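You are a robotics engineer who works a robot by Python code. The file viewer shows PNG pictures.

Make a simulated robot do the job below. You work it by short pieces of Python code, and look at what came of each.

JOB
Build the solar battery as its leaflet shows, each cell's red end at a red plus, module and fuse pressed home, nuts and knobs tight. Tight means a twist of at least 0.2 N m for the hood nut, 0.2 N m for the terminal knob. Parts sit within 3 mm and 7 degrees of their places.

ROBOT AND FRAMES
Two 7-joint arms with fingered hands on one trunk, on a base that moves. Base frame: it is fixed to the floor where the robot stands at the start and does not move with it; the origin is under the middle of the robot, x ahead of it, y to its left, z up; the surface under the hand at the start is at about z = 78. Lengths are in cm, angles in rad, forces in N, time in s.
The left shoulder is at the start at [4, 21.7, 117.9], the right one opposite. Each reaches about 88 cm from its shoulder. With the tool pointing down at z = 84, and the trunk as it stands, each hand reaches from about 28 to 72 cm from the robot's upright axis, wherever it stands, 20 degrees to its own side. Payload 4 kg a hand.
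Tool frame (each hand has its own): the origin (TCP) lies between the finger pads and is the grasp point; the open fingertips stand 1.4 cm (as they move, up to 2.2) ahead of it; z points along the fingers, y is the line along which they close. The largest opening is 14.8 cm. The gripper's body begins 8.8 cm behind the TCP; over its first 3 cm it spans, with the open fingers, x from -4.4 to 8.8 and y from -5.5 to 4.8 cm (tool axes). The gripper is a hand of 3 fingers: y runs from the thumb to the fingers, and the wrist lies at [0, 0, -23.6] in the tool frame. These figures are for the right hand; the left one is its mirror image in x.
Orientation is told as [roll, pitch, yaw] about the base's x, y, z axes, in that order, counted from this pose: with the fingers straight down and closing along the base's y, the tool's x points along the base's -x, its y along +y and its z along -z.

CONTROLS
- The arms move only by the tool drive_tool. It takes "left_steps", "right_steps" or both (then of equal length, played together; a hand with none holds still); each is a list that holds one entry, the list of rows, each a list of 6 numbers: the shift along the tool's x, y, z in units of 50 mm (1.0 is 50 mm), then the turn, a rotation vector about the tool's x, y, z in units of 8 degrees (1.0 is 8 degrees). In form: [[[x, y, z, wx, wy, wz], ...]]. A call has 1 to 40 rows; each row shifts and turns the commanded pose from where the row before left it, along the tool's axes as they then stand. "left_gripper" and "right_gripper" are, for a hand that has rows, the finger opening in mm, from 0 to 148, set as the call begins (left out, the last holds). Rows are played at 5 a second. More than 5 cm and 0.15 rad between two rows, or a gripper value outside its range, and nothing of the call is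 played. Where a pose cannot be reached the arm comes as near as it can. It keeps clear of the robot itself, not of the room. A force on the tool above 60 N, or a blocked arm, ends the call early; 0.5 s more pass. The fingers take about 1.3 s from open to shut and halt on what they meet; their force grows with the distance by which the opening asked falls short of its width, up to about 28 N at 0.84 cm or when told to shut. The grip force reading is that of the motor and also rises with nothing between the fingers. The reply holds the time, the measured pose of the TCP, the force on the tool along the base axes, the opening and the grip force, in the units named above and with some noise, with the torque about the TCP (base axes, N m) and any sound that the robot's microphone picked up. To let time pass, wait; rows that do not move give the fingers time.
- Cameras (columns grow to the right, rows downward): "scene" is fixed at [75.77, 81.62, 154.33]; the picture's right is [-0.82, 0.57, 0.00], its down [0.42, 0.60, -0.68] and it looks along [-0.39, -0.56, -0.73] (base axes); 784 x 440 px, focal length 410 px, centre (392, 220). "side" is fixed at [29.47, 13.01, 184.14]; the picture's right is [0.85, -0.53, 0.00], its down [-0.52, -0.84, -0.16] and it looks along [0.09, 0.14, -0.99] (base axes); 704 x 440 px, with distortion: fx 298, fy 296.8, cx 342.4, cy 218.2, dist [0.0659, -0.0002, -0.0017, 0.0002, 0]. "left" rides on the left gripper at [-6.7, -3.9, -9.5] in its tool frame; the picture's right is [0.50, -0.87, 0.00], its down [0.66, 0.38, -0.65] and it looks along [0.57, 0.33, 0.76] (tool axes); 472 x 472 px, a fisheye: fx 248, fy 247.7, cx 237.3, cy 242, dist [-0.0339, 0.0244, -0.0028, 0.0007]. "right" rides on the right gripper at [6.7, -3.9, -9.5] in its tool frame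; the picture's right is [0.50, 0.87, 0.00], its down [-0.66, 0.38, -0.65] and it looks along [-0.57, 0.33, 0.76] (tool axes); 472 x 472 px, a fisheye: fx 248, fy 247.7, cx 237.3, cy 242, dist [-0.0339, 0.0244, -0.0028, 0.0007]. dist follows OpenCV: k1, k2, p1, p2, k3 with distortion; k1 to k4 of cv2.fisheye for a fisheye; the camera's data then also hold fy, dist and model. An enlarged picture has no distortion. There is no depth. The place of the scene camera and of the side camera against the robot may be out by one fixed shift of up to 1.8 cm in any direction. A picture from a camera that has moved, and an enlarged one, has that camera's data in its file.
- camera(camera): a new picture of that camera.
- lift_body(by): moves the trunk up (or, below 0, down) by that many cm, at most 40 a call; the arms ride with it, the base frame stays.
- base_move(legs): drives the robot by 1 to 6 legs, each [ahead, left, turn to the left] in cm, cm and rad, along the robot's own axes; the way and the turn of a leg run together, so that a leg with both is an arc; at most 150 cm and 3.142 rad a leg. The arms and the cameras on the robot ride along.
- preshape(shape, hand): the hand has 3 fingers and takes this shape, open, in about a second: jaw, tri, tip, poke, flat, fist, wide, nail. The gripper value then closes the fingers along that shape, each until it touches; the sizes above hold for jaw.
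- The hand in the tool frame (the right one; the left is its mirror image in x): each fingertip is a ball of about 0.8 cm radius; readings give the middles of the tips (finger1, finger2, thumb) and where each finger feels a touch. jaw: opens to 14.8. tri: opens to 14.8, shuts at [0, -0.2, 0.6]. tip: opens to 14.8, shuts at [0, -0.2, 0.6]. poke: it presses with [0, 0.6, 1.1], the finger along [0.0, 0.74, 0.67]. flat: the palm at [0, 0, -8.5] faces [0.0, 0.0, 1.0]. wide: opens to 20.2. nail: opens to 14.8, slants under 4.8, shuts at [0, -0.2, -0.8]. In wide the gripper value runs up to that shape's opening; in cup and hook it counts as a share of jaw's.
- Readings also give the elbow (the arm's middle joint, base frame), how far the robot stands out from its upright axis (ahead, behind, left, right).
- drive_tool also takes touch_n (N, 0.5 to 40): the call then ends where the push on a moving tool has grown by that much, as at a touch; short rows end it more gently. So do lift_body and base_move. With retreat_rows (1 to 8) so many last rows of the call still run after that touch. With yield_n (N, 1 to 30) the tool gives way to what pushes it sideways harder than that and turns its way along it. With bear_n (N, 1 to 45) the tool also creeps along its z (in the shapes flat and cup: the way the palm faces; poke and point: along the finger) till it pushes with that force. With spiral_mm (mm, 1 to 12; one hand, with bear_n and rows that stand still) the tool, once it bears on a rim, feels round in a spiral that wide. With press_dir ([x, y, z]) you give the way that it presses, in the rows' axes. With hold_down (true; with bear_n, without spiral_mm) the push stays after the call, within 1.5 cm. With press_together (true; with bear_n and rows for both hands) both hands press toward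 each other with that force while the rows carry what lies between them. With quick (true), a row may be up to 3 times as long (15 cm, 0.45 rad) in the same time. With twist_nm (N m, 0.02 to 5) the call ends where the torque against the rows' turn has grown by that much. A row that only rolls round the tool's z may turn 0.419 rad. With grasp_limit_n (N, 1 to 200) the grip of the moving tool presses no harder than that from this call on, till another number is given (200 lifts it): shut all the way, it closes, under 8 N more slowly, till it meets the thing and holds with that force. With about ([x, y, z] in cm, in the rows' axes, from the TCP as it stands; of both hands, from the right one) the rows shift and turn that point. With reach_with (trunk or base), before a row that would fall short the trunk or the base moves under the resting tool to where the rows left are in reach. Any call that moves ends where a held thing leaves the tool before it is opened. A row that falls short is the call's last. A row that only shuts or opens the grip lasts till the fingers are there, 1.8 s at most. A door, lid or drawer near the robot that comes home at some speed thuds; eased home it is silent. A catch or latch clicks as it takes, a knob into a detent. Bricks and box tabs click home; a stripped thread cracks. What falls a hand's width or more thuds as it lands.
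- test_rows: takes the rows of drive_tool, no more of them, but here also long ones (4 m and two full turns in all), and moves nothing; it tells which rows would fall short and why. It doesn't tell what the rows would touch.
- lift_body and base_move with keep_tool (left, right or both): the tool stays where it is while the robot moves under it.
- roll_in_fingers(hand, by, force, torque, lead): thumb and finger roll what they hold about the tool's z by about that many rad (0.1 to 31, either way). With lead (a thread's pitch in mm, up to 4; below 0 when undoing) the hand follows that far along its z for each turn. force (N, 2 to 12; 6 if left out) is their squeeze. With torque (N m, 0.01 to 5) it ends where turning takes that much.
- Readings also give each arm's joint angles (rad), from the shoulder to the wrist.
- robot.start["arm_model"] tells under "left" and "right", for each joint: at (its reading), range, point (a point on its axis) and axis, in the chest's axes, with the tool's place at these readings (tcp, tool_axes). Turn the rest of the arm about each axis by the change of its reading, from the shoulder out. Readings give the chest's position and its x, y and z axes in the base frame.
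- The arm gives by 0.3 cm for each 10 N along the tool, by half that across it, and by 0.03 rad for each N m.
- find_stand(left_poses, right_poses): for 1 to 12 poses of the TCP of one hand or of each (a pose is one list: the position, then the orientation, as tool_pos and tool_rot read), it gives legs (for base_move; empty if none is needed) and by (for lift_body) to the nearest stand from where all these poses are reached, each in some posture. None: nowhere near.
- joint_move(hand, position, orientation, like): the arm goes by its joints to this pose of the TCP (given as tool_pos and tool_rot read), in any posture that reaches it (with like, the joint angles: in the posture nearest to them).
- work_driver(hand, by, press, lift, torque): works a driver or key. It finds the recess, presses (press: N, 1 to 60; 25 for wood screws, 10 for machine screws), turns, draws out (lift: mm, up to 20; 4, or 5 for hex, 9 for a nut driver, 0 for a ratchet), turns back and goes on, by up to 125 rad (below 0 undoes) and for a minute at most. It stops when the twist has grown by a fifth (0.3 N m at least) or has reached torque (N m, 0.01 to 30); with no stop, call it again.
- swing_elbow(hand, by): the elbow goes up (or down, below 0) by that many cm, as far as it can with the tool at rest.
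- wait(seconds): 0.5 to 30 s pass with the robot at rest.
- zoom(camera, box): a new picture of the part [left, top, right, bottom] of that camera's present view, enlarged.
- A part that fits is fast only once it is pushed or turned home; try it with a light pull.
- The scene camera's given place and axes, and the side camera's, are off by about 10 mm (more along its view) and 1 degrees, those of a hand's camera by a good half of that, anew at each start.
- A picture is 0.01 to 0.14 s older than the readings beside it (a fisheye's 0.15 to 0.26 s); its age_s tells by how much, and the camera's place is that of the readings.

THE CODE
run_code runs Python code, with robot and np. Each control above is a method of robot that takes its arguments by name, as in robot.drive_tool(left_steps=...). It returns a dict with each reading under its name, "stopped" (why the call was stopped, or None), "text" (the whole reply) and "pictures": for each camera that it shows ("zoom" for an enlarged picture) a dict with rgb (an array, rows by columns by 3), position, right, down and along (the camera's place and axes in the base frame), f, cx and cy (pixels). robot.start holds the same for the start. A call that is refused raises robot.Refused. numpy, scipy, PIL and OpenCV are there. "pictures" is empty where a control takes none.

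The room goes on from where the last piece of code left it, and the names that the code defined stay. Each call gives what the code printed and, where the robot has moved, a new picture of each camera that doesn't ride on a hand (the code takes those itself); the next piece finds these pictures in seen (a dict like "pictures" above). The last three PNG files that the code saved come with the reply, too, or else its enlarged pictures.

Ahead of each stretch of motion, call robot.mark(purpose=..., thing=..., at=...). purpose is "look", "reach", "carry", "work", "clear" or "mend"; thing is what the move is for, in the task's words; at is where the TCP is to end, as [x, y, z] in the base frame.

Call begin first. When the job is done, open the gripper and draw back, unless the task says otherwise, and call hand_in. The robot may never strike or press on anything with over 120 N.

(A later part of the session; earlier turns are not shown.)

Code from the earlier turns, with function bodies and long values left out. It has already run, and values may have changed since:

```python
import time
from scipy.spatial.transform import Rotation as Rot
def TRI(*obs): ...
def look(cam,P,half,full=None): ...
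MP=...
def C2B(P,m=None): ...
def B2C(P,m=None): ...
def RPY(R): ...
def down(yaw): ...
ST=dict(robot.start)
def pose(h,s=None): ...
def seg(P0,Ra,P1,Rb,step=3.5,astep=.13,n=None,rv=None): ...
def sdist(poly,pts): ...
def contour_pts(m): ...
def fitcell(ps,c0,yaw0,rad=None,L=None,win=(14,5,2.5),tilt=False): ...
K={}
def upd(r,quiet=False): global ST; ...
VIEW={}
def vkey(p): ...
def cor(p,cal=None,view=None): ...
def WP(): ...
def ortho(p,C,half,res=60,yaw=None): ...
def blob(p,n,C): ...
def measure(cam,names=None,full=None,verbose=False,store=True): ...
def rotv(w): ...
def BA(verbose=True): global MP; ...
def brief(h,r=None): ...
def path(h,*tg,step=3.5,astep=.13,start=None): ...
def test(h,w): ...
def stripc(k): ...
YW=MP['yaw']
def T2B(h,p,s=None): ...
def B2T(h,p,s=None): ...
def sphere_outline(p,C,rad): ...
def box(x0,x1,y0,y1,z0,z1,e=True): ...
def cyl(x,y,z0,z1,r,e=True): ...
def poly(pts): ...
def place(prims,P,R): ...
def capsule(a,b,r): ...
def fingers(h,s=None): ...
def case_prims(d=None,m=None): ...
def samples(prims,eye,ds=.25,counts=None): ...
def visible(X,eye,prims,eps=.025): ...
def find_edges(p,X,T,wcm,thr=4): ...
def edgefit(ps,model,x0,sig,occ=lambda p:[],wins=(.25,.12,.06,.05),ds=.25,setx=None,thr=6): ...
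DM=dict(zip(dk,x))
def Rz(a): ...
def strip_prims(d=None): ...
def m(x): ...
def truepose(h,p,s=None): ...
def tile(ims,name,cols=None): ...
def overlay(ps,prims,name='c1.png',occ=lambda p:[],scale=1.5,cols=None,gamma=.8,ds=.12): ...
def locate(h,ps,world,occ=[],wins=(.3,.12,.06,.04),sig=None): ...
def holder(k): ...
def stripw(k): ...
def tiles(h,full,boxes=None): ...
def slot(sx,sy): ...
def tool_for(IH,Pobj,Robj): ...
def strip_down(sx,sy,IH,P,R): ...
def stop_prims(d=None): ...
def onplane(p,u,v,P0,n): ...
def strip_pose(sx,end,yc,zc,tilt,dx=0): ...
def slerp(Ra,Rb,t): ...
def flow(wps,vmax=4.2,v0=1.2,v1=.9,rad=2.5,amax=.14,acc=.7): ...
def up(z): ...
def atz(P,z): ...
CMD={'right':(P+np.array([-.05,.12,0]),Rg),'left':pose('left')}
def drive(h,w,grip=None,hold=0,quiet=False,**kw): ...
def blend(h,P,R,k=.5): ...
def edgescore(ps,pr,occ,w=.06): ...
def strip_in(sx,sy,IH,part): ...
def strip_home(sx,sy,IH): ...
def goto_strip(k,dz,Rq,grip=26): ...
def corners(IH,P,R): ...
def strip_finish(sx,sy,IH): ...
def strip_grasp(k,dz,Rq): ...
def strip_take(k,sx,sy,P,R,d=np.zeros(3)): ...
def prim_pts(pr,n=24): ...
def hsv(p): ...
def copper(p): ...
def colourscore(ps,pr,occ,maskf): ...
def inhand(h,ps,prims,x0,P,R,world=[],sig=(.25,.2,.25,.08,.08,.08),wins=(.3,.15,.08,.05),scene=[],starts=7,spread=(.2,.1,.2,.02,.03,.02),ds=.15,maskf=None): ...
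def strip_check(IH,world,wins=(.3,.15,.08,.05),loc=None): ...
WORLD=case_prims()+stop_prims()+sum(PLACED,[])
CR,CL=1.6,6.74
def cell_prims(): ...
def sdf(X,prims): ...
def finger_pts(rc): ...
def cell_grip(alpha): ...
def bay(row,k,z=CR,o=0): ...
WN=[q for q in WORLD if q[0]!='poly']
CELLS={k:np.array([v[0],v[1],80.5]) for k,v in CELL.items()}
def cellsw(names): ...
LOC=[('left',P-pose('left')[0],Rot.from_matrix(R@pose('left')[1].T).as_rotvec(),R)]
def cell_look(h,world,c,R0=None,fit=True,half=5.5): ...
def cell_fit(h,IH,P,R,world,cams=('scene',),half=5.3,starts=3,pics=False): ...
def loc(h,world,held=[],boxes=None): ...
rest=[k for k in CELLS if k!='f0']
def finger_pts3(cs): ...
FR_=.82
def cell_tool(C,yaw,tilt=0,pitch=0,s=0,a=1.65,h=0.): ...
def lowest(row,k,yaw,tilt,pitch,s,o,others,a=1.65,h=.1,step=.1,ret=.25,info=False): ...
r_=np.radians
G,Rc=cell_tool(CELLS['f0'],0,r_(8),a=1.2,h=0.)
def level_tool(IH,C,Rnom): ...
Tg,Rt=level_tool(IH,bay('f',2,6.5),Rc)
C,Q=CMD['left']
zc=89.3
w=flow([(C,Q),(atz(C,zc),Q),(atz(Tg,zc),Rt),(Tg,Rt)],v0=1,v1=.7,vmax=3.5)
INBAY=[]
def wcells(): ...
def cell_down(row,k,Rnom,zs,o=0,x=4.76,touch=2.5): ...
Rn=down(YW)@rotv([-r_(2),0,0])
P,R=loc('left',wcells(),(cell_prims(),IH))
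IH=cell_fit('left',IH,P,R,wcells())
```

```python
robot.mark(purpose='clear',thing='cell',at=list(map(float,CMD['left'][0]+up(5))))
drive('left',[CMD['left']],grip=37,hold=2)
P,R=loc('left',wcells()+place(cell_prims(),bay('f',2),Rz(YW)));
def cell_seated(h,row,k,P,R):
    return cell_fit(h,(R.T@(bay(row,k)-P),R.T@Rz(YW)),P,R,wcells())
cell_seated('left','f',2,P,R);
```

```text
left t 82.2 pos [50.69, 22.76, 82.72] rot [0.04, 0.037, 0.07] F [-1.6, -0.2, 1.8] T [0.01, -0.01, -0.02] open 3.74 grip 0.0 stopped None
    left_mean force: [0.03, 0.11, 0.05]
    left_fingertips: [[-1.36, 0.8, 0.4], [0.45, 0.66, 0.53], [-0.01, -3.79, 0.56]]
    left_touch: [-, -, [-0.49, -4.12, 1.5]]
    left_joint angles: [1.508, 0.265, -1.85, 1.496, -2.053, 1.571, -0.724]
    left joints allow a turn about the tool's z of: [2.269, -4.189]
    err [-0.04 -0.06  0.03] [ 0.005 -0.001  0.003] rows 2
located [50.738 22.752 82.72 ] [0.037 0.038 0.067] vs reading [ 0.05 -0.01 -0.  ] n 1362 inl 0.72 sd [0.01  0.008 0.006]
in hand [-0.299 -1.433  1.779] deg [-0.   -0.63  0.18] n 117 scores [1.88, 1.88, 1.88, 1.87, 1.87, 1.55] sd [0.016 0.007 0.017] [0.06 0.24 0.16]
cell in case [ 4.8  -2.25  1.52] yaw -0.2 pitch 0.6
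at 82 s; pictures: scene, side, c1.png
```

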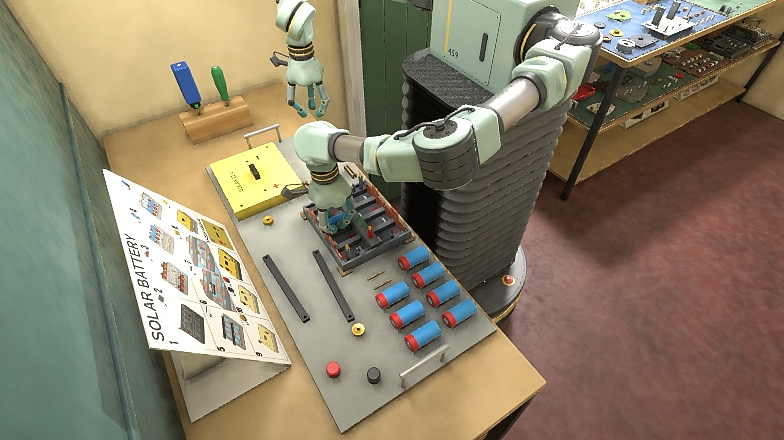

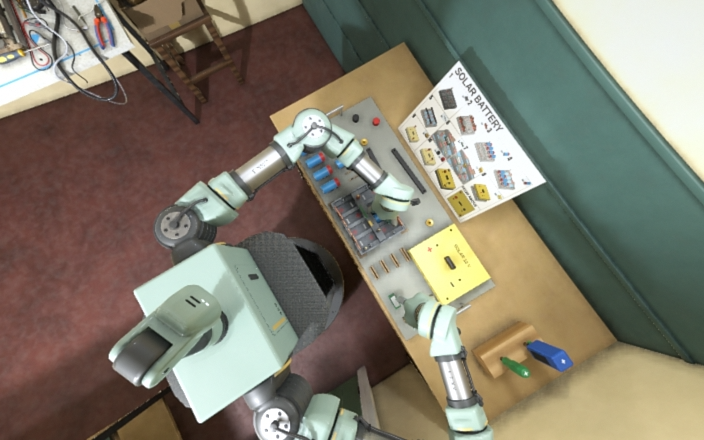

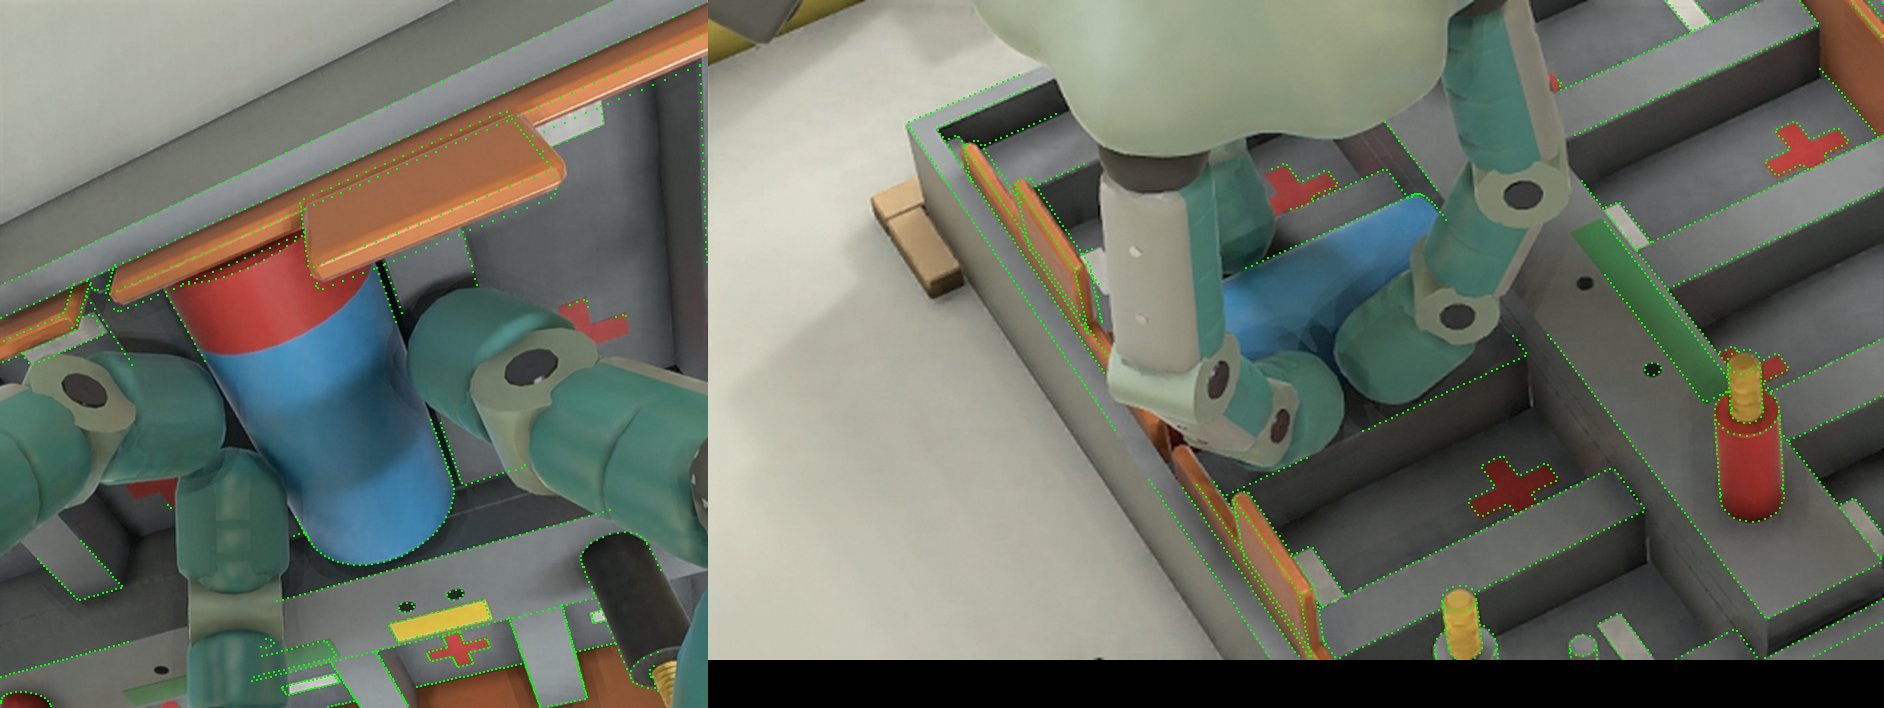

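```python
INBAY.append(('f',2))
def lowest(row,k,yaw,tilt,pitch,s,o,others,a=1.5,h=-.15,step=.1,ret=.2,info=False):
    C=bay(row,k,0,o);W=[q for q in WN if sdf(np.array([C+up(3)]),[q])[0][0]<7.5]+sum([place(cell_prims(),bay(*b),Rz(YW)) for b in others],[])
    z0=CR if abs(o)<.08 else max(CR,DM['rh']+np.sqrt(CR**2-(1.683-abs(o))**2))
    P,R=cell_tool(C,yaw,tilt,pitch,s,a,h);y=2.38-a;x=.95
    X=np.vstack([finger_pts3([(x,y),(-x,y),(0,-a-2.38)]),finger_pts3([(x+.2,y+.15),(-x-.2,y+.15),(0,-a-2.38-ret)])])@R.T+P
    zs=z0+np.arange(0,3,step)[::-1];d,who=sdf(np.vstack([X+up(z) for z in zs]),W);D=d.reshape(len(zs),-1);d=D.min(1)-FR_
    bad=np.where(d<0)[0]
    if info and len(bad):j=D[bad[0]].argmin();print('  limit at',B2C(X[j]+up(zs[bad[0]])).round(1),'by',B2C(W[who.reshape(len(zs),-1)[bad[0],j]][1]).round(1))
    return round(float((zs[bad[0]]+step if len(bad) else z0)-CR),2)
FR_=.85
for k,row,yaws,oth in((0,'f',(np.pi,0),[]),(3,'f',(np.pi,0),[('f',2)])):
  sg=1 if row=='f' else -1
  for yaw in yaws:
    res=[]
    for t in(-40,-32,-24,-16,-8,0,8,16,24,32,40):
        for ph in(-10,0,10):
            for s in(.35,0,-.35,-.7,-1.1,-1.4):
                for o in(0,-.6,-.9,-1.2):
                    res.append((lowest(row,k,yaw,r_(t),sg*r_(ph),sg*s,o*(1 if k==0 else -1),oth),abs(s),abs(t)+abs(ph),t,ph,s,o))
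    res.sort();print(row,k,round(yaw),[r[:1]+r[3:] for r in res[:10]],'\n   o=0',[r[:1]+r[3:] for r in res if r[-1]==0][:5],'\n  s=0',[r[:1]+r[3:] for r in res if r[-2]==0][:6])
```

```text
f 0 3 [(1.4, 8, 0, -1.4, -0.6), (1.42, 8, 0, -1.4, -0.9), (1.42, 0, 10, -1.4, -0.9), (1.45, -16, 0, -0.7, -1.2), (1.45, 8, 0, -1.4, -1.2), (1.45, 0, 10, -1.4, -1.2), (1.45, 8, 10, -1.4, -1.2), (1.5, 0, 10, -1.4, -0.6), (1.52, 8, 10, -1.4, -0.9), (1.55, -16, -10, -0.35, -1.2)] 
   o=0 [(1.7, 0, 10, -1.4, 0), (1.8, 0, 0, -1.4, 0), (1.9, -8, 10, -1.4, 0), (2.0, 8, 0, -1.4, 0), (2.0, 0, -10, -1.4, 0)] 
  s=0 [(1.85, -24, 0, 0, -1.2), (1.95, -24, -10, 0, -1.2), (1.95, -24, 10, 0, -1.2), (2.05, -16, 10, 0, -1.2), (2.25, -16, 0, 0, -1.2), (2.25, -16, -10, 0, -1.2)]
f 0 0 [(1.75, 16, -10, -1.1, -1.2), (1.75, 16, -10, -1.4, -1.2), (1.85, 24, -10, -0.35, -1.2), (1.85, 24, -10, -0.7, -1.2), (1.85, 24, 0, -1.1, -1.2), (1.85, 24, 0, -1.4, -1.2), (2.02, 24, -10, -0.7, -0.9), (2.02, 24, -10, -1.4, -0.9), (2.12, 24, -10, -1.1, -0.9), (2.15, 24, -10, 0, -1.2)] 
   o=0 [(2.3, 32, -10, -0.7, 0), (2.3, 32, -10, -1.1, 0), (2.3, 32, -10, -1.4, 0), (2.4, 32, 0, -1.4, 0), (2.5, 32, 0, -1.1, 0)] 
  s=0 [(2.15, 24, -10, 0, -1.2), (2.25, 32, 0, 0, -1.2), (2.25, 32, -10, 0, -1.2), (2.32, 32, -10, 0, -0.9), (2.45, 32, 10, 0, -1.2), (2.55, 40, 0, 0, -1.2)]
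f 3 3 [(1.62, -16, 0, 0, -0.9), (1.75, -16, 0, 0, -1.2), (1.75, -24, 0, 0, -1.2), (1.75, -16, -10, 0, -1.2), (1.75, -16, 10, 0, -1.2), (1.75, -24, 0, -0.35, -1.2), (1.75, -16, -10, -0.35, -1.2), (1.82, -16, 10, 0, -0.9), (1.85, -24, -10, 0, -1.2), (1.85, -24, 10, 0, -1.2)] 
   o=0 [(2.5, 24, 0, 0, 0), (2.5, 24, -10, 0, 0), (2.5, 24, 10, 0, 0), (2.5, 24, -10, -0.35, 0), (2.5, 24, 10, 0.35, 0)] 
  s=0 [(1.62, -16, 0, 0, -0.9), (1.75, -16, 0, 0, -1.2), (1.75, -24, 0, 0, -1.2), (1.75, -16, -10, 0, -1.2), (1.75, -16, 10, 0, -1.2), (1.82, -16, 10, 0, -0.9)]
f 3 0 [(1.62, 16, 0, -1.4, -0.9), (1.7, 0, 10, -1.4, 0), (1.7, 16, 0, -1.4, -0.6), (1.7, 16, 10, -1.4, -0.6), (1.75, 16, 0, -1.4, -1.2), (1.75, 24, 0, -1.4, -1.2), (1.75, 24, 10, -1.4, -1.2), (1.8, 0, 0, -1.4, 0), (1.8, 8, 0, -1.4, -0.6), (1.82, 16, -10, -1.4, -0.9)] 
   o=0 [(1.7, 0, 10, -1.4, 0), (1.8, 0, 0, -1.4, 0), (2.0, 8, 0, -1.4, 0), (2.0, 0, -10, -1.4, 0), (2.0, -8, 10, -1.4, 0)] 
  s=0 [(2.7, -24, 0, 0, 0), (2.7, -24, -10, 0, 0), (2.7, -24, 10, 0, 0), (2.8, -32, 0, 0, 0), (2.85, -8, 0, 0, -1.2), (2.9, -16, 0, 0, -0.6)]
at 82 s; pictures: none, as the robot has not moved
```

```python
hA=TRI((K['knobs','scene'],684/1.25,373/1.25),(K['knobs','side'],(1258-980)/1.25,52/1.25));print(hA,B2C(hA[0]))
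hb=B2C(hA[0]);HANDLE=place([box(hb[0]-12.5,hb[0],hb[1]-.55,hb[1]+.55,-.5,hb[2]+.55,False)],C2B([0,0,0]),Rz(YW))
rest=[k for k in CELLS if k!='f0']
def hand_clear(P,R,w,prims):
    rc=w/2+1.05;X=finger_pts3([(.866*rc,rc/2),(-.866*rc,rc/2),(0,-rc)])@R.T+P;return round(float(sdf(X,prims)[0].min()-.88),2)
def goto_cell(src,yaw,s,a=1.5,h=.3,opening=66):
    global G,Rc
    G,Rc=cell_tool(CELLS[src],yaw,0,0,s,a,h)
    print('clear of others',hand_clear(G,Rc,opening/10,cellsw([k for k in rest if k!=src])+HANDLE+WN),'of it',hand_clear(G,Rc,opening/10,cellsw([src])))
    C,Q=CMD['left'];zc=89.3
    w=flow([(C,Q),(atz(C,zc),Q),(atz(G,zc-1.5),Rc),(G,Rc)],v0=1,v1=.6,rad=2.2)
    n=[i for i,(p,_) in enumerate(w) if p[2]>87.3][0]
    if not test('left',w):return
    robot.mark(purpose='clear',thing='cell',at=list(map(float,w[n][0])))
    drive('left',w[:n+1],quiet=True)
    robot.mark(purpose='reach',thing='cell',at=list(map(float,G)))
    drive('left',w[n:],grip=opening,hold=1)
    P,R=loc('left',wcells());blend('left',P,R,.7);o=R.T@(CELLS[src]-P);print('cell in tool',o,'aim',Rc.T@(CELLS[src]-G))
    overlay([look('left',CELLS[src],5.5),look('scene',P,6.5)],wcells(),occ=lambda p:fingers('left'));return P,R
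P,R=goto_cell('n3',0,0)
```

```text
(array([59.763, 62.088, 84.735]), [0.02, 0.02]) [12.405 38.649  5.375]
clear of others -0.36 of it 0.4
every row is in reach
left t 87.0 pos [41.53, 58.52, 81.43] rot [-0.001, -0.001, -0.024] F [-0.5, 0.6, -0.6] T [-0.01, 0.01, -0.01] open 6.58 grip 0.0 stopped None
    left_fingertips: [[-3.53, 2.01, 0.67], [3.53, 1.99, 0.68], [-0.04, -4.14, 0.62]]
    left_joint angles: [1.578, 1.199, -2.007, 1.873, -2.093, 1.367, -1.278]
    left joints allow a turn about the tool's z of: [1.745, -4.363]
    err [ 0.12  0.06 -0.05] [-0.001 -0.001  0.004] rows 13
located [41.552 58.62  81.512] [-0.003  0.002 -0.026] vs reading [0.02 0.1  0.08] n 713 inl 0.79 sd [0.01  0.013 0.011]
true - cmd [0.14 0.16 0.03] [-0.003  0.002  0.003]
cell in tool [ 0.135 -1.665  1.018] aim [ 0.   -1.5   0.98]
at 87 s; pictures: scene, side, c1.png
```

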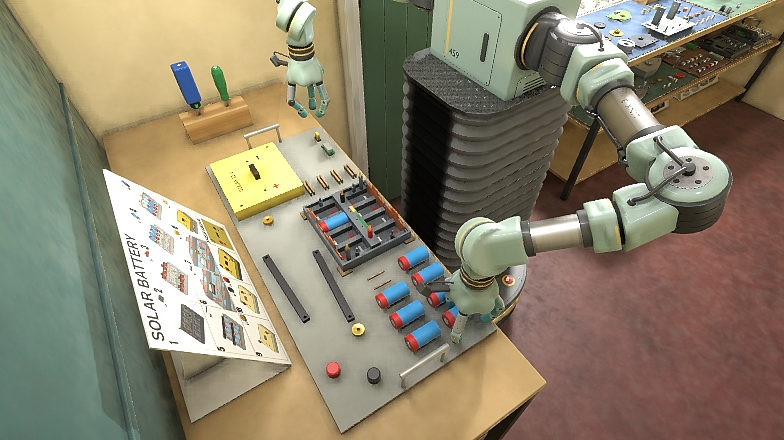

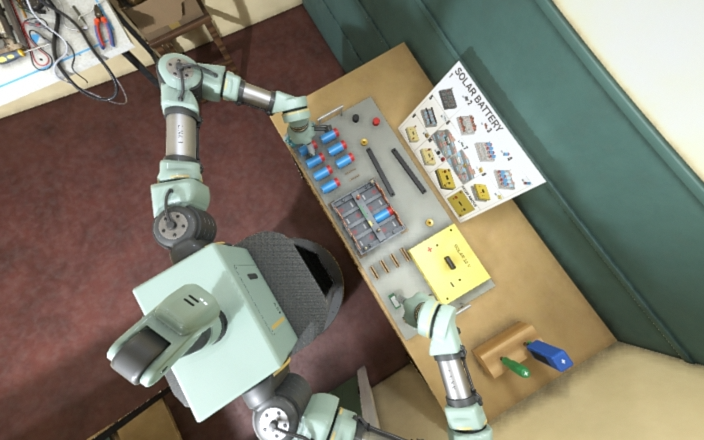

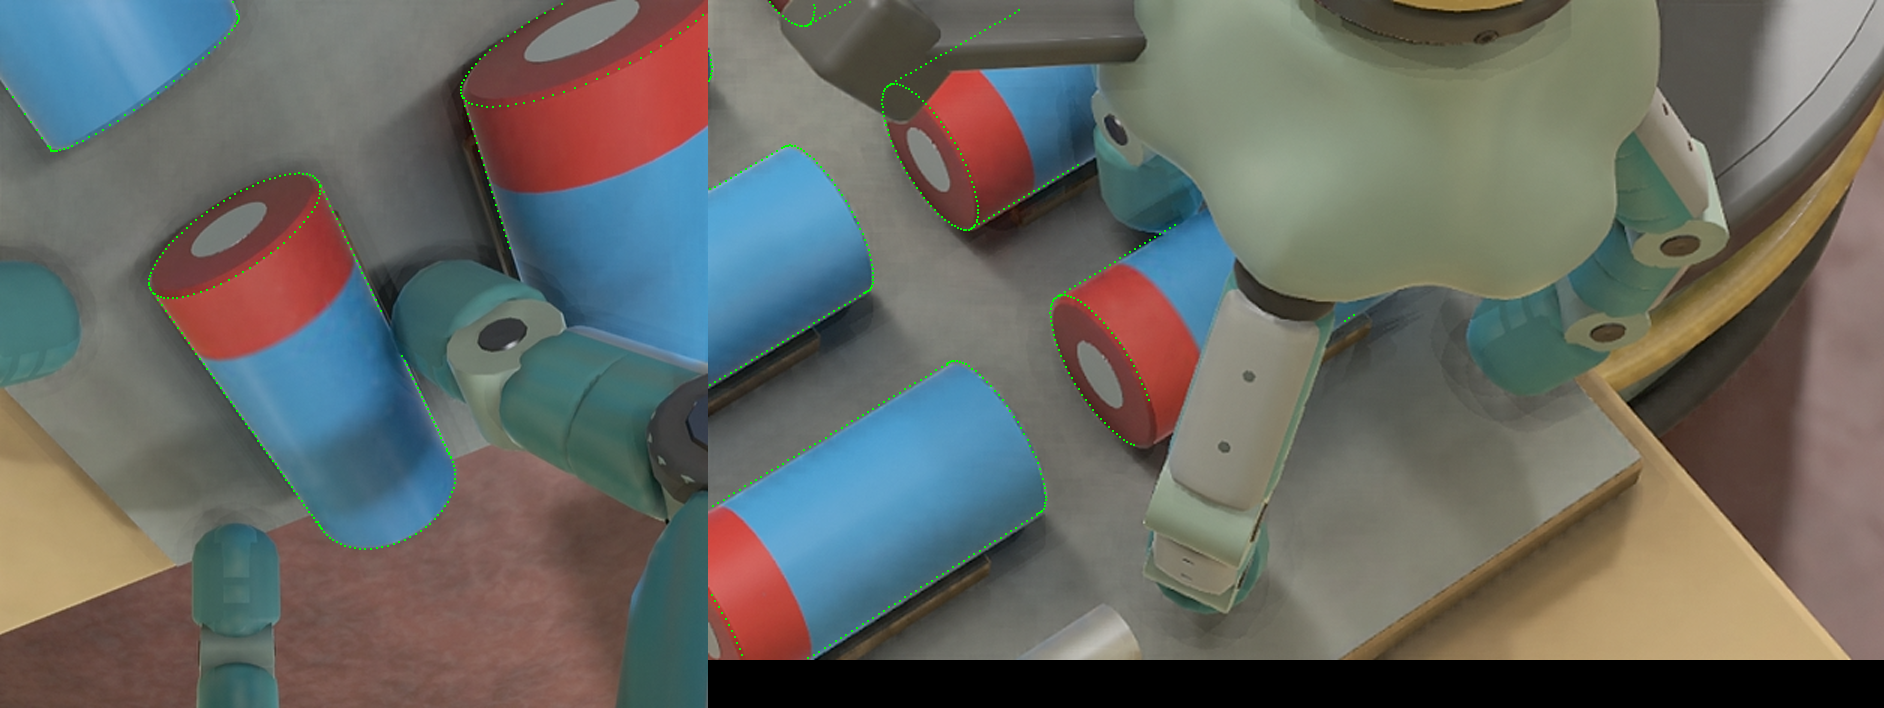

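```python
def yaw_path(w0,w1,dyaw,n):
    pass
def flow_turn(pts,Ra,Rb,dyaw,i0,i1,**kw):
    """like flow, the hand turning by about dyaw (may be pi) between waypoints i0 and i1"""
    pts=[np.array(p,float) for p in pts];W=[(p,Ra) for p in pts[:i0+1]];Rr=Rz(-dyaw)@Rb
    L=np.concatenate([[0],np.cumsum([np.linalg.norm(pts[i+1]-pts[i]) for i in range(i0,i1)])])
    for j,i in enumerate(range(i0,i1)):
        for t in(.34,.67,1.):
            f=(L[j]+(L[j+1]-L[j])*t)/L[-1];W.append((pts[i]+(pts[i+1]-pts[i])*t,Rz(dyaw*f)@slerp(Ra,Rr,f)))
    return flow(W+[(p,Rb) for p in pts[i1+1:]],**kw)
def take_cell(src,row,k,yaw,dyaw,tilt,P,R,o=0,force=12,pitch=0):
    global IH,Rn,rest
    drive('left',[CMD['left'],(G,Rc)],grip=0,hold=11,grasp_limit_n=force,quiet=True)
    for i in range(3):
        if ST['left_finger_force']>.75*force:break
        upd(robot.wait(seconds=.5),True)
    brief('left')
    if ST['left_finger_force']<.6*force:print('NO GRIP');return
    rest=[q for q in rest if q!=src]
    IH=(Rc.T@(CELLS[src]-G)+[0,0,-.2],Rc.T@Rz(YW))
    P,R=loc('left',wcells(),(cell_prims(),IH));IH=cell_fit('left',IH,P,R,wcells())
    Rn=Rz(YW)@rotv([0,r_(pitch),0])@down(yaw)@rotv([-r_(tilt),0,0])
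    return True
def carry_cell(row,k,dyaw,o=0,zc=89.6):
    global IH
    Tg,Rt=level_tool(IH,bay(row,k,6.6,o),Rn);C,Q=CMD['left']
    robot.mark(purpose='carry',thing='cell',at=list(map(float,Tg-up(3.6))))
    pts=[C,atz(C,84.6),atz(C,zc-1),atz(Tg,zc+.6),Tg]
    pts[2]=pts[2]+(pts[3]-pts[2])*np.array([.08,.08,0])
    w=flow_turn(pts,Q,Rt,dyaw,2 if dyaw else 1,3,v0=.5,v1=.7,vmax=3.6,rad=2)
    if not test('left',w):return
    drive('left',w,hold=2)
    P,R=loc('left',wcells(),(cell_prims(),IH));IH=cell_fit('left',IH,P,R,wcells());blend('left',P,R,.6)
ok=take_cell('n3','f',1,np.pi,np.pi,8,P,R)
```

```text
left t 90.1 pos [41.35, 58.36, 81.49] rot [0.001, -0.001, -0.024] F [-0.9, 1.5, -0.2] T [0.01, -0.03, -0.01] open 3.19 grip 13.0 stopped None
    left_mean force: [0.08, -0.01, 0.07]
    left_fingertips: [[-0.57, 0.46, 0.46], [0.46, 0.39, 0.43], [-0.03, -3.8, 0.59]]
    left_touch: [-, -, [-0.01, -3.27, 0.55]]
    left_joint angles: [1.578, 1.201, -2.007, 1.88, -2.096, 1.37, -1.274]
    left joints allow a turn about the tool's z of: [1.745, -4.363]
located [41.214 58.388 81.544] [-0.001 -0.001 -0.025] vs reading [-0.14  0.03  0.05] n 478 inl 0.85 sd [0.011 0.014 0.015]
in hand [-0.214 -1.497  1.013] deg [-0.   -0.38  0.26] n 225 scores [1.7, 1.69, 1.48, 1.26, 1.23, 1.23] sd [0.009 0.005 0.013] [0.06 0.16 0.11]
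cell in case [-5.82 32.95  1.17] yaw -0.1 pitch 0.4
at 90 s; pictures: scene, side, c1.png
```

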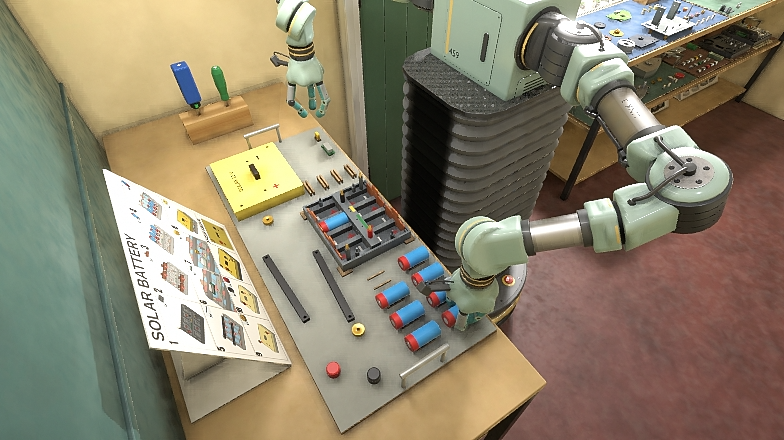

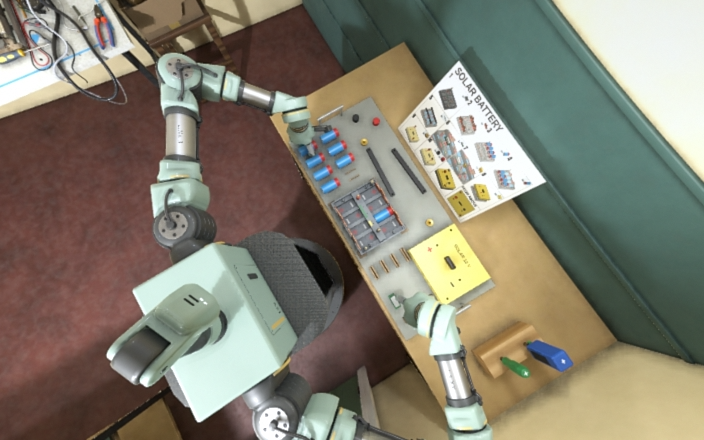

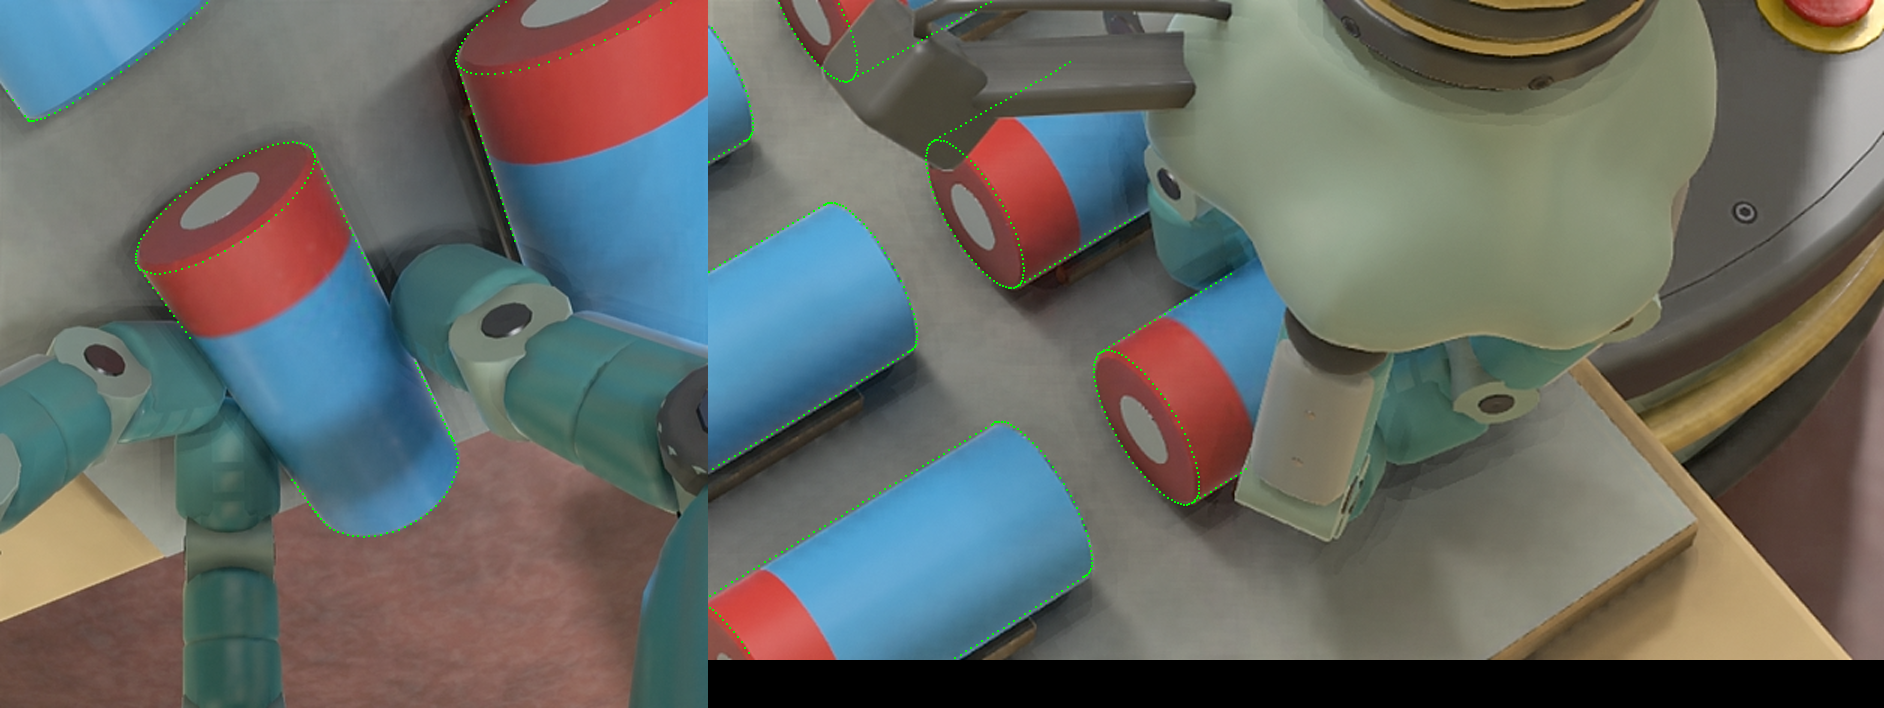

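```python
robot.mark(purpose='carry',thing='cell',at=list(map(float,level_tool(IH,bay('f',1,3),Rn)[0])))
def lift_check(d=1.2):
    global IH
    C,Q=CMD['left'];z0=IH[0][2]
    r=drive('left',[(C,Q),(C+up(.25*d),Q),(C+up(.6*d),Q),(C+up(d),Q)],hold=2)
    if r['stopped']:return False
    P,R=loc('left',wcells(),(cell_prims(),IH));IH=cell_fit('left',IH,P,R,wcells());print('slip',round(IH[0][2]-z0,2));return IH[0][2]-z0<.15
print(lift_check())
```

```text
left t 91.3 pos [41.31, 58.47, 82.74] rot [0.001, -0.001, -0.025] F [0.5, 0.0, -1.3] T [0.01, -0.03, 0.01] open 3.19 grip 11.8 stopped None
    left_mean force: [-0.22, -0.24, -1.76]
    left_fingertips: [[-0.57, 0.46, 0.46], [0.46, 0.39, 0.43], [-0.03, -3.8, 0.59]]
    left_touch: [-, -, [0.07, -3.38, 0.68]]
    left_joint angles: [1.607, 1.213, -2.002, 1.899, -2.096, 1.407, -1.286]
    left joints allow a turn about the tool's z of: [1.745, -4.363]
    err [-0.1   0.01  0.06] [ 0.001 -0.001  0.003] rows 5
located [41.288 58.546 82.629] [-0.001 -0.001 -0.026] vs reading [-0.02  0.08 -0.11] n 533 inl 0.79 sd [0.012 0.015 0.016]
in hand [-0.111 -1.78   0.952] deg [ 0.    1.66 -0.21] n 212 scores [1.65, 1.61, 1.43, 1.14, 1.13, 1.08] sd [0.01  0.005 0.015] [0.06 0.17 0.11]
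cell in case [-5.85 32.83  2.32] yaw 0.1 pitch -1.2
slip -0.06
True
at 91 s; pictures: scene, side, c1.png
```

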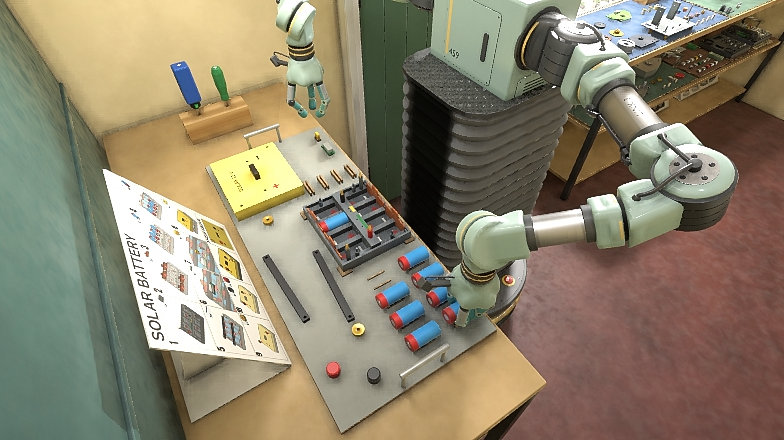

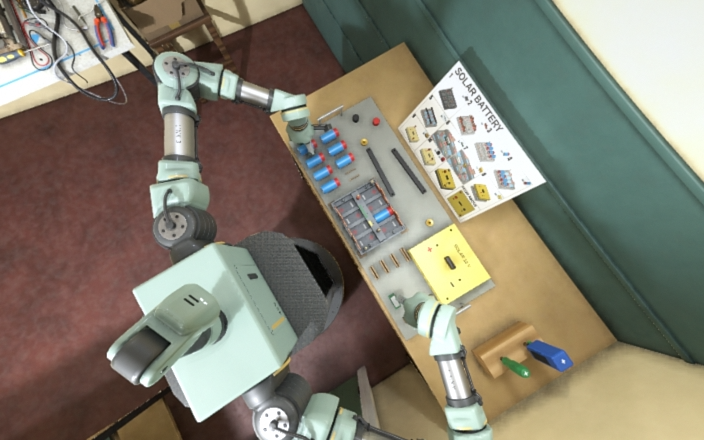

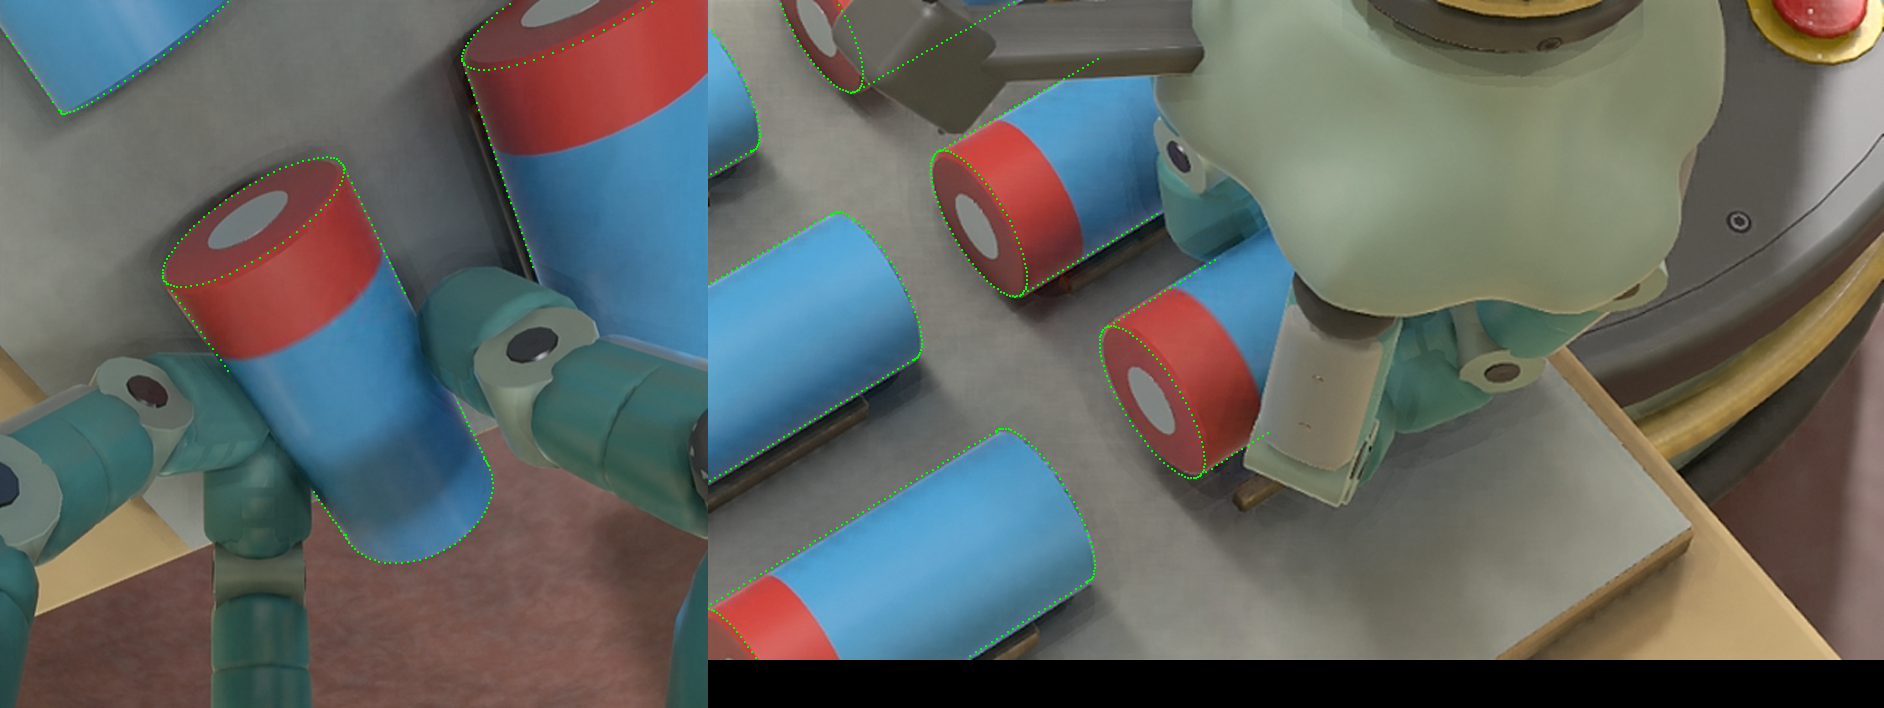

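```python
Rn=down(YW+np.pi)@rotv([-r_(6),0,0])
print([lowest('f',1,np.pi,r_(t),0,0,0,[('f',2)],a=1.75,h=.35) for t in(0,4,8,12,16)])
carry_cell('f',1,np.pi)
```

```text
[1.0, 0.8, 0.8, 1.0, 1.2]
every row is in reach
left t 98.0 pos [51.05, 24.09, 86.95] rot [0.1, -0.021, 3.108] F [0.0, 0.2, -0.8] T [-0.02, -0.02, 0.05] open 3.19 grip 11.8 stopped None
    left_mean force: [0.04, -0.16, -1.48]
    left_fingertips: [[-0.63, 0.43, 0.42], [0.46, 0.39, 0.43], [-0.03, -3.8, 0.59]]
    left_touch: [-, -, [-0.02, -3.35, 0.7]]
    left_joint angles: [1.311, 0.403, -1.407, 1.604, -2.354, 1.887, 2.11]
    left joints allow a turn about the tool's z of: [5.236, -1.222]
    err [-0.18 -0.2  -0.14] [ 0.005 -0.001 -0.004] rows 30
located [51.097 24.19  86.899] [ 0.098 -0.022  3.107] vs reading [ 0.05  0.1  -0.05] n 1743 inl 0.7 sd [0.01  0.01  0.006]
in hand [-0.189 -1.695  0.916] deg [-0.   -2.05 -0.4 ] n 206 scores [1.45, 1.44, 1.42, 1.41, 1.41, 1.35] sd [0.007 0.006 0.013] [0.06 0.19 0.12]
cell in case [4.56 2.13 6.47] yaw -0.1 pitch -2.1
true - cmd [-0.13 -0.1  -0.19] [ 0.007 -0.001 -0.005]
at 98 s; pictures: scene, side, c1.png
```

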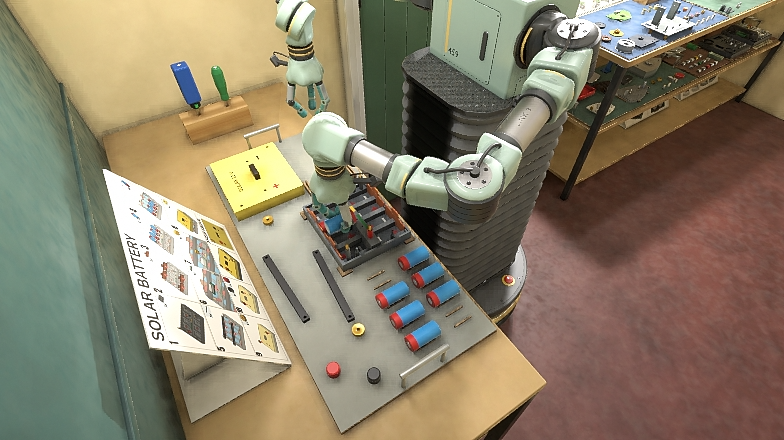

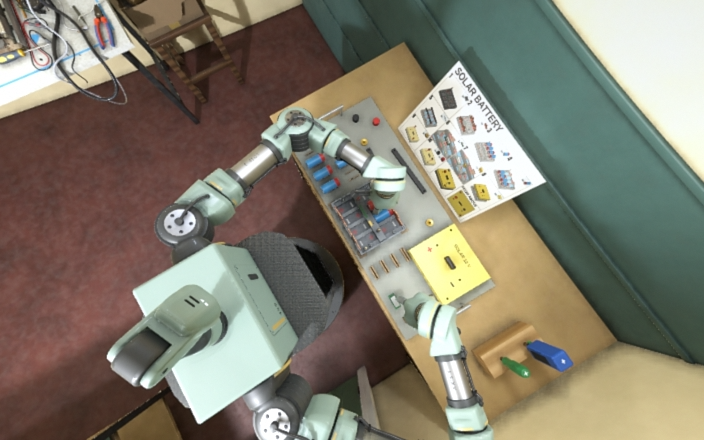

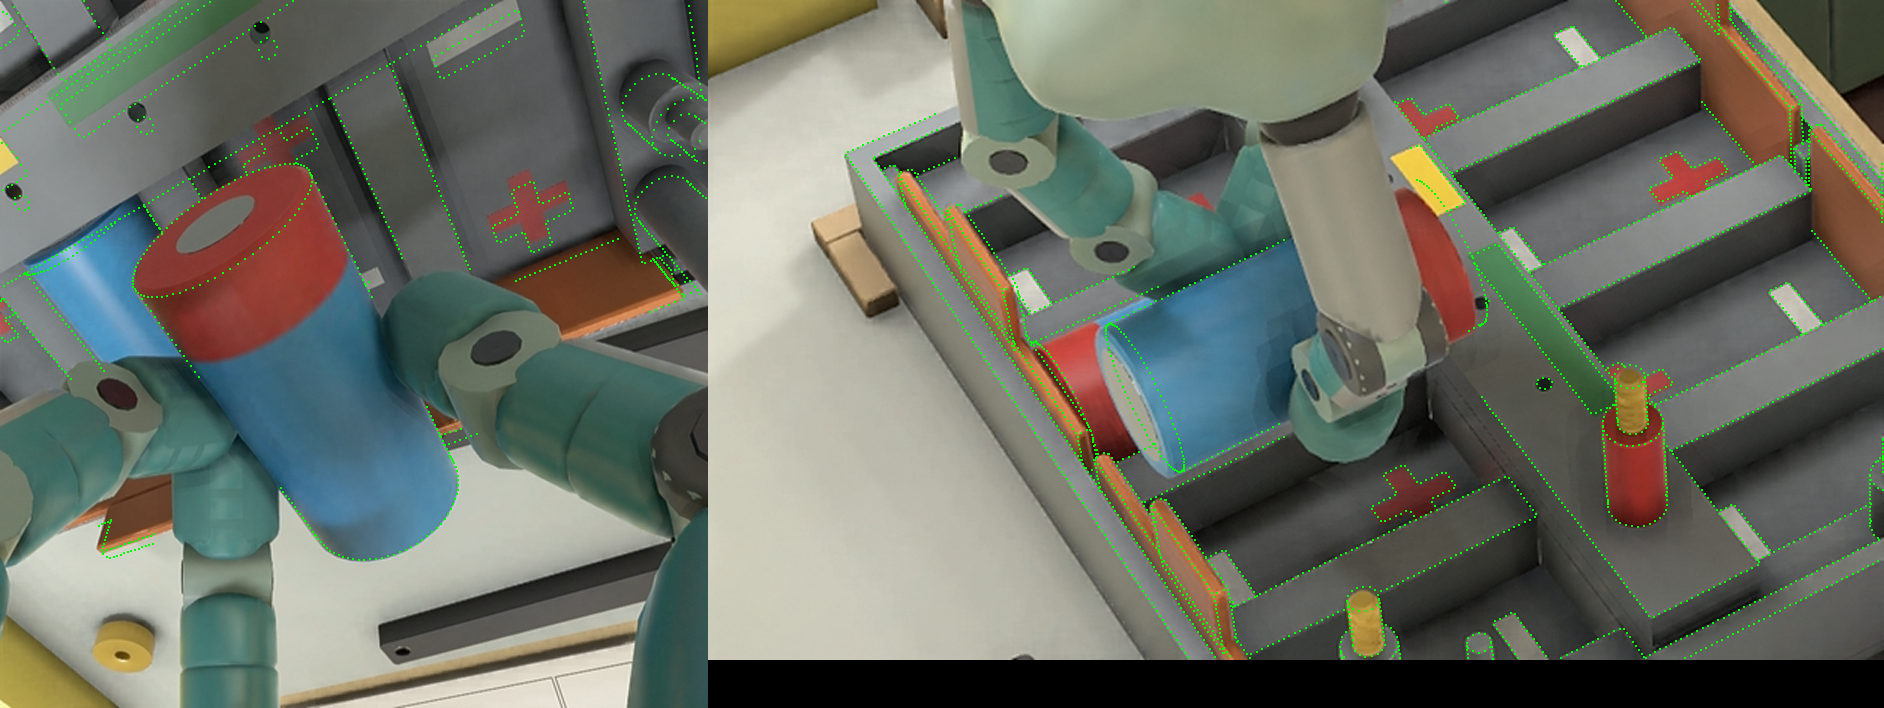

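```python
def locate(h,ps,world,occ=[],wins=(.3,.12,.06,.04),sig=None,multi=True):
    vk=ps[0].get('vk') or vkey(ps[0])
    def setx(x):VIEW[vk]=np.array(x)
    fo=fingers(h)+occ;sig=sig if sig is not None else [.15,.15,.15,.003,.003,.003];res=[]
    R0=cor(ps[0])['R0'] if False else None
    starts=[np.zeros(3)]+([np.array(d)*.25 for d in((1,0,0),(-1,0,0),(0,1,0),(0,-1,0),(0,0,1),(0,0,-1))] if multi else [])
    for d in starts:
        x,info=edgefit(ps,lambda x:world,np.r_[d,0,0,0],sig,occ=lambda p:fo,setx=setx,wins=wins[:2],ds=.5)
        res.append((info['n']*info['inl'],x))
    best=max(res,key=lambda a:a[0])[1]
    x,info=edgefit(ps,lambda x:world,best,sig,occ=lambda p:fo,setx=setx,wins=wins[1:])
    P,R=truepose(h,ps[0]);print('located',P.round(3),RPY(R).round(4),'vs reading',(P-pose(h)[0]).round(2),'n',info['n'],'inl',info['inl'],[int(a[0]) for a in res])
    LOC.append((h,P-pose(h)[0],Rot.from_matrix(R@pose(h)[1].T).as_rotvec(),R,P))
    return P,R
CMD['left']=(CMD['left'][0]-.6*np.array([-.13,-.1,-.19]),CMD['left'][1])
t0=time.time();P,R=loc('left',wcells(),(cell_prims(),IH));IH=cell_fit('left',IH,P,R,wcells());print(time.time()-t0,P-CMD['left'][0])
```

```text
located [51.361 24.175 86.901] [ 0.097 -0.022  3.106] vs reading [ 0.31  0.08 -0.05] n 2790 inl 0.77 [686, 1330, 328, 1313, 633, 1328, 598]
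in hand [-0.176 -1.687  0.924] deg [-0.    0.13  0.15] n 240 scores [1.52, 1.52, 1.52, 1.52, 1.51, 1.49] sd [0.005 0.005 0.011] [0.06 0.17 0.11]
cell in case [4.84 2.11 6.46] yaw -0.3 pitch -1.9
13.26691460609436 [ 0.134 -0.114 -0.188]
at 98 s; pictures: c1.png
```

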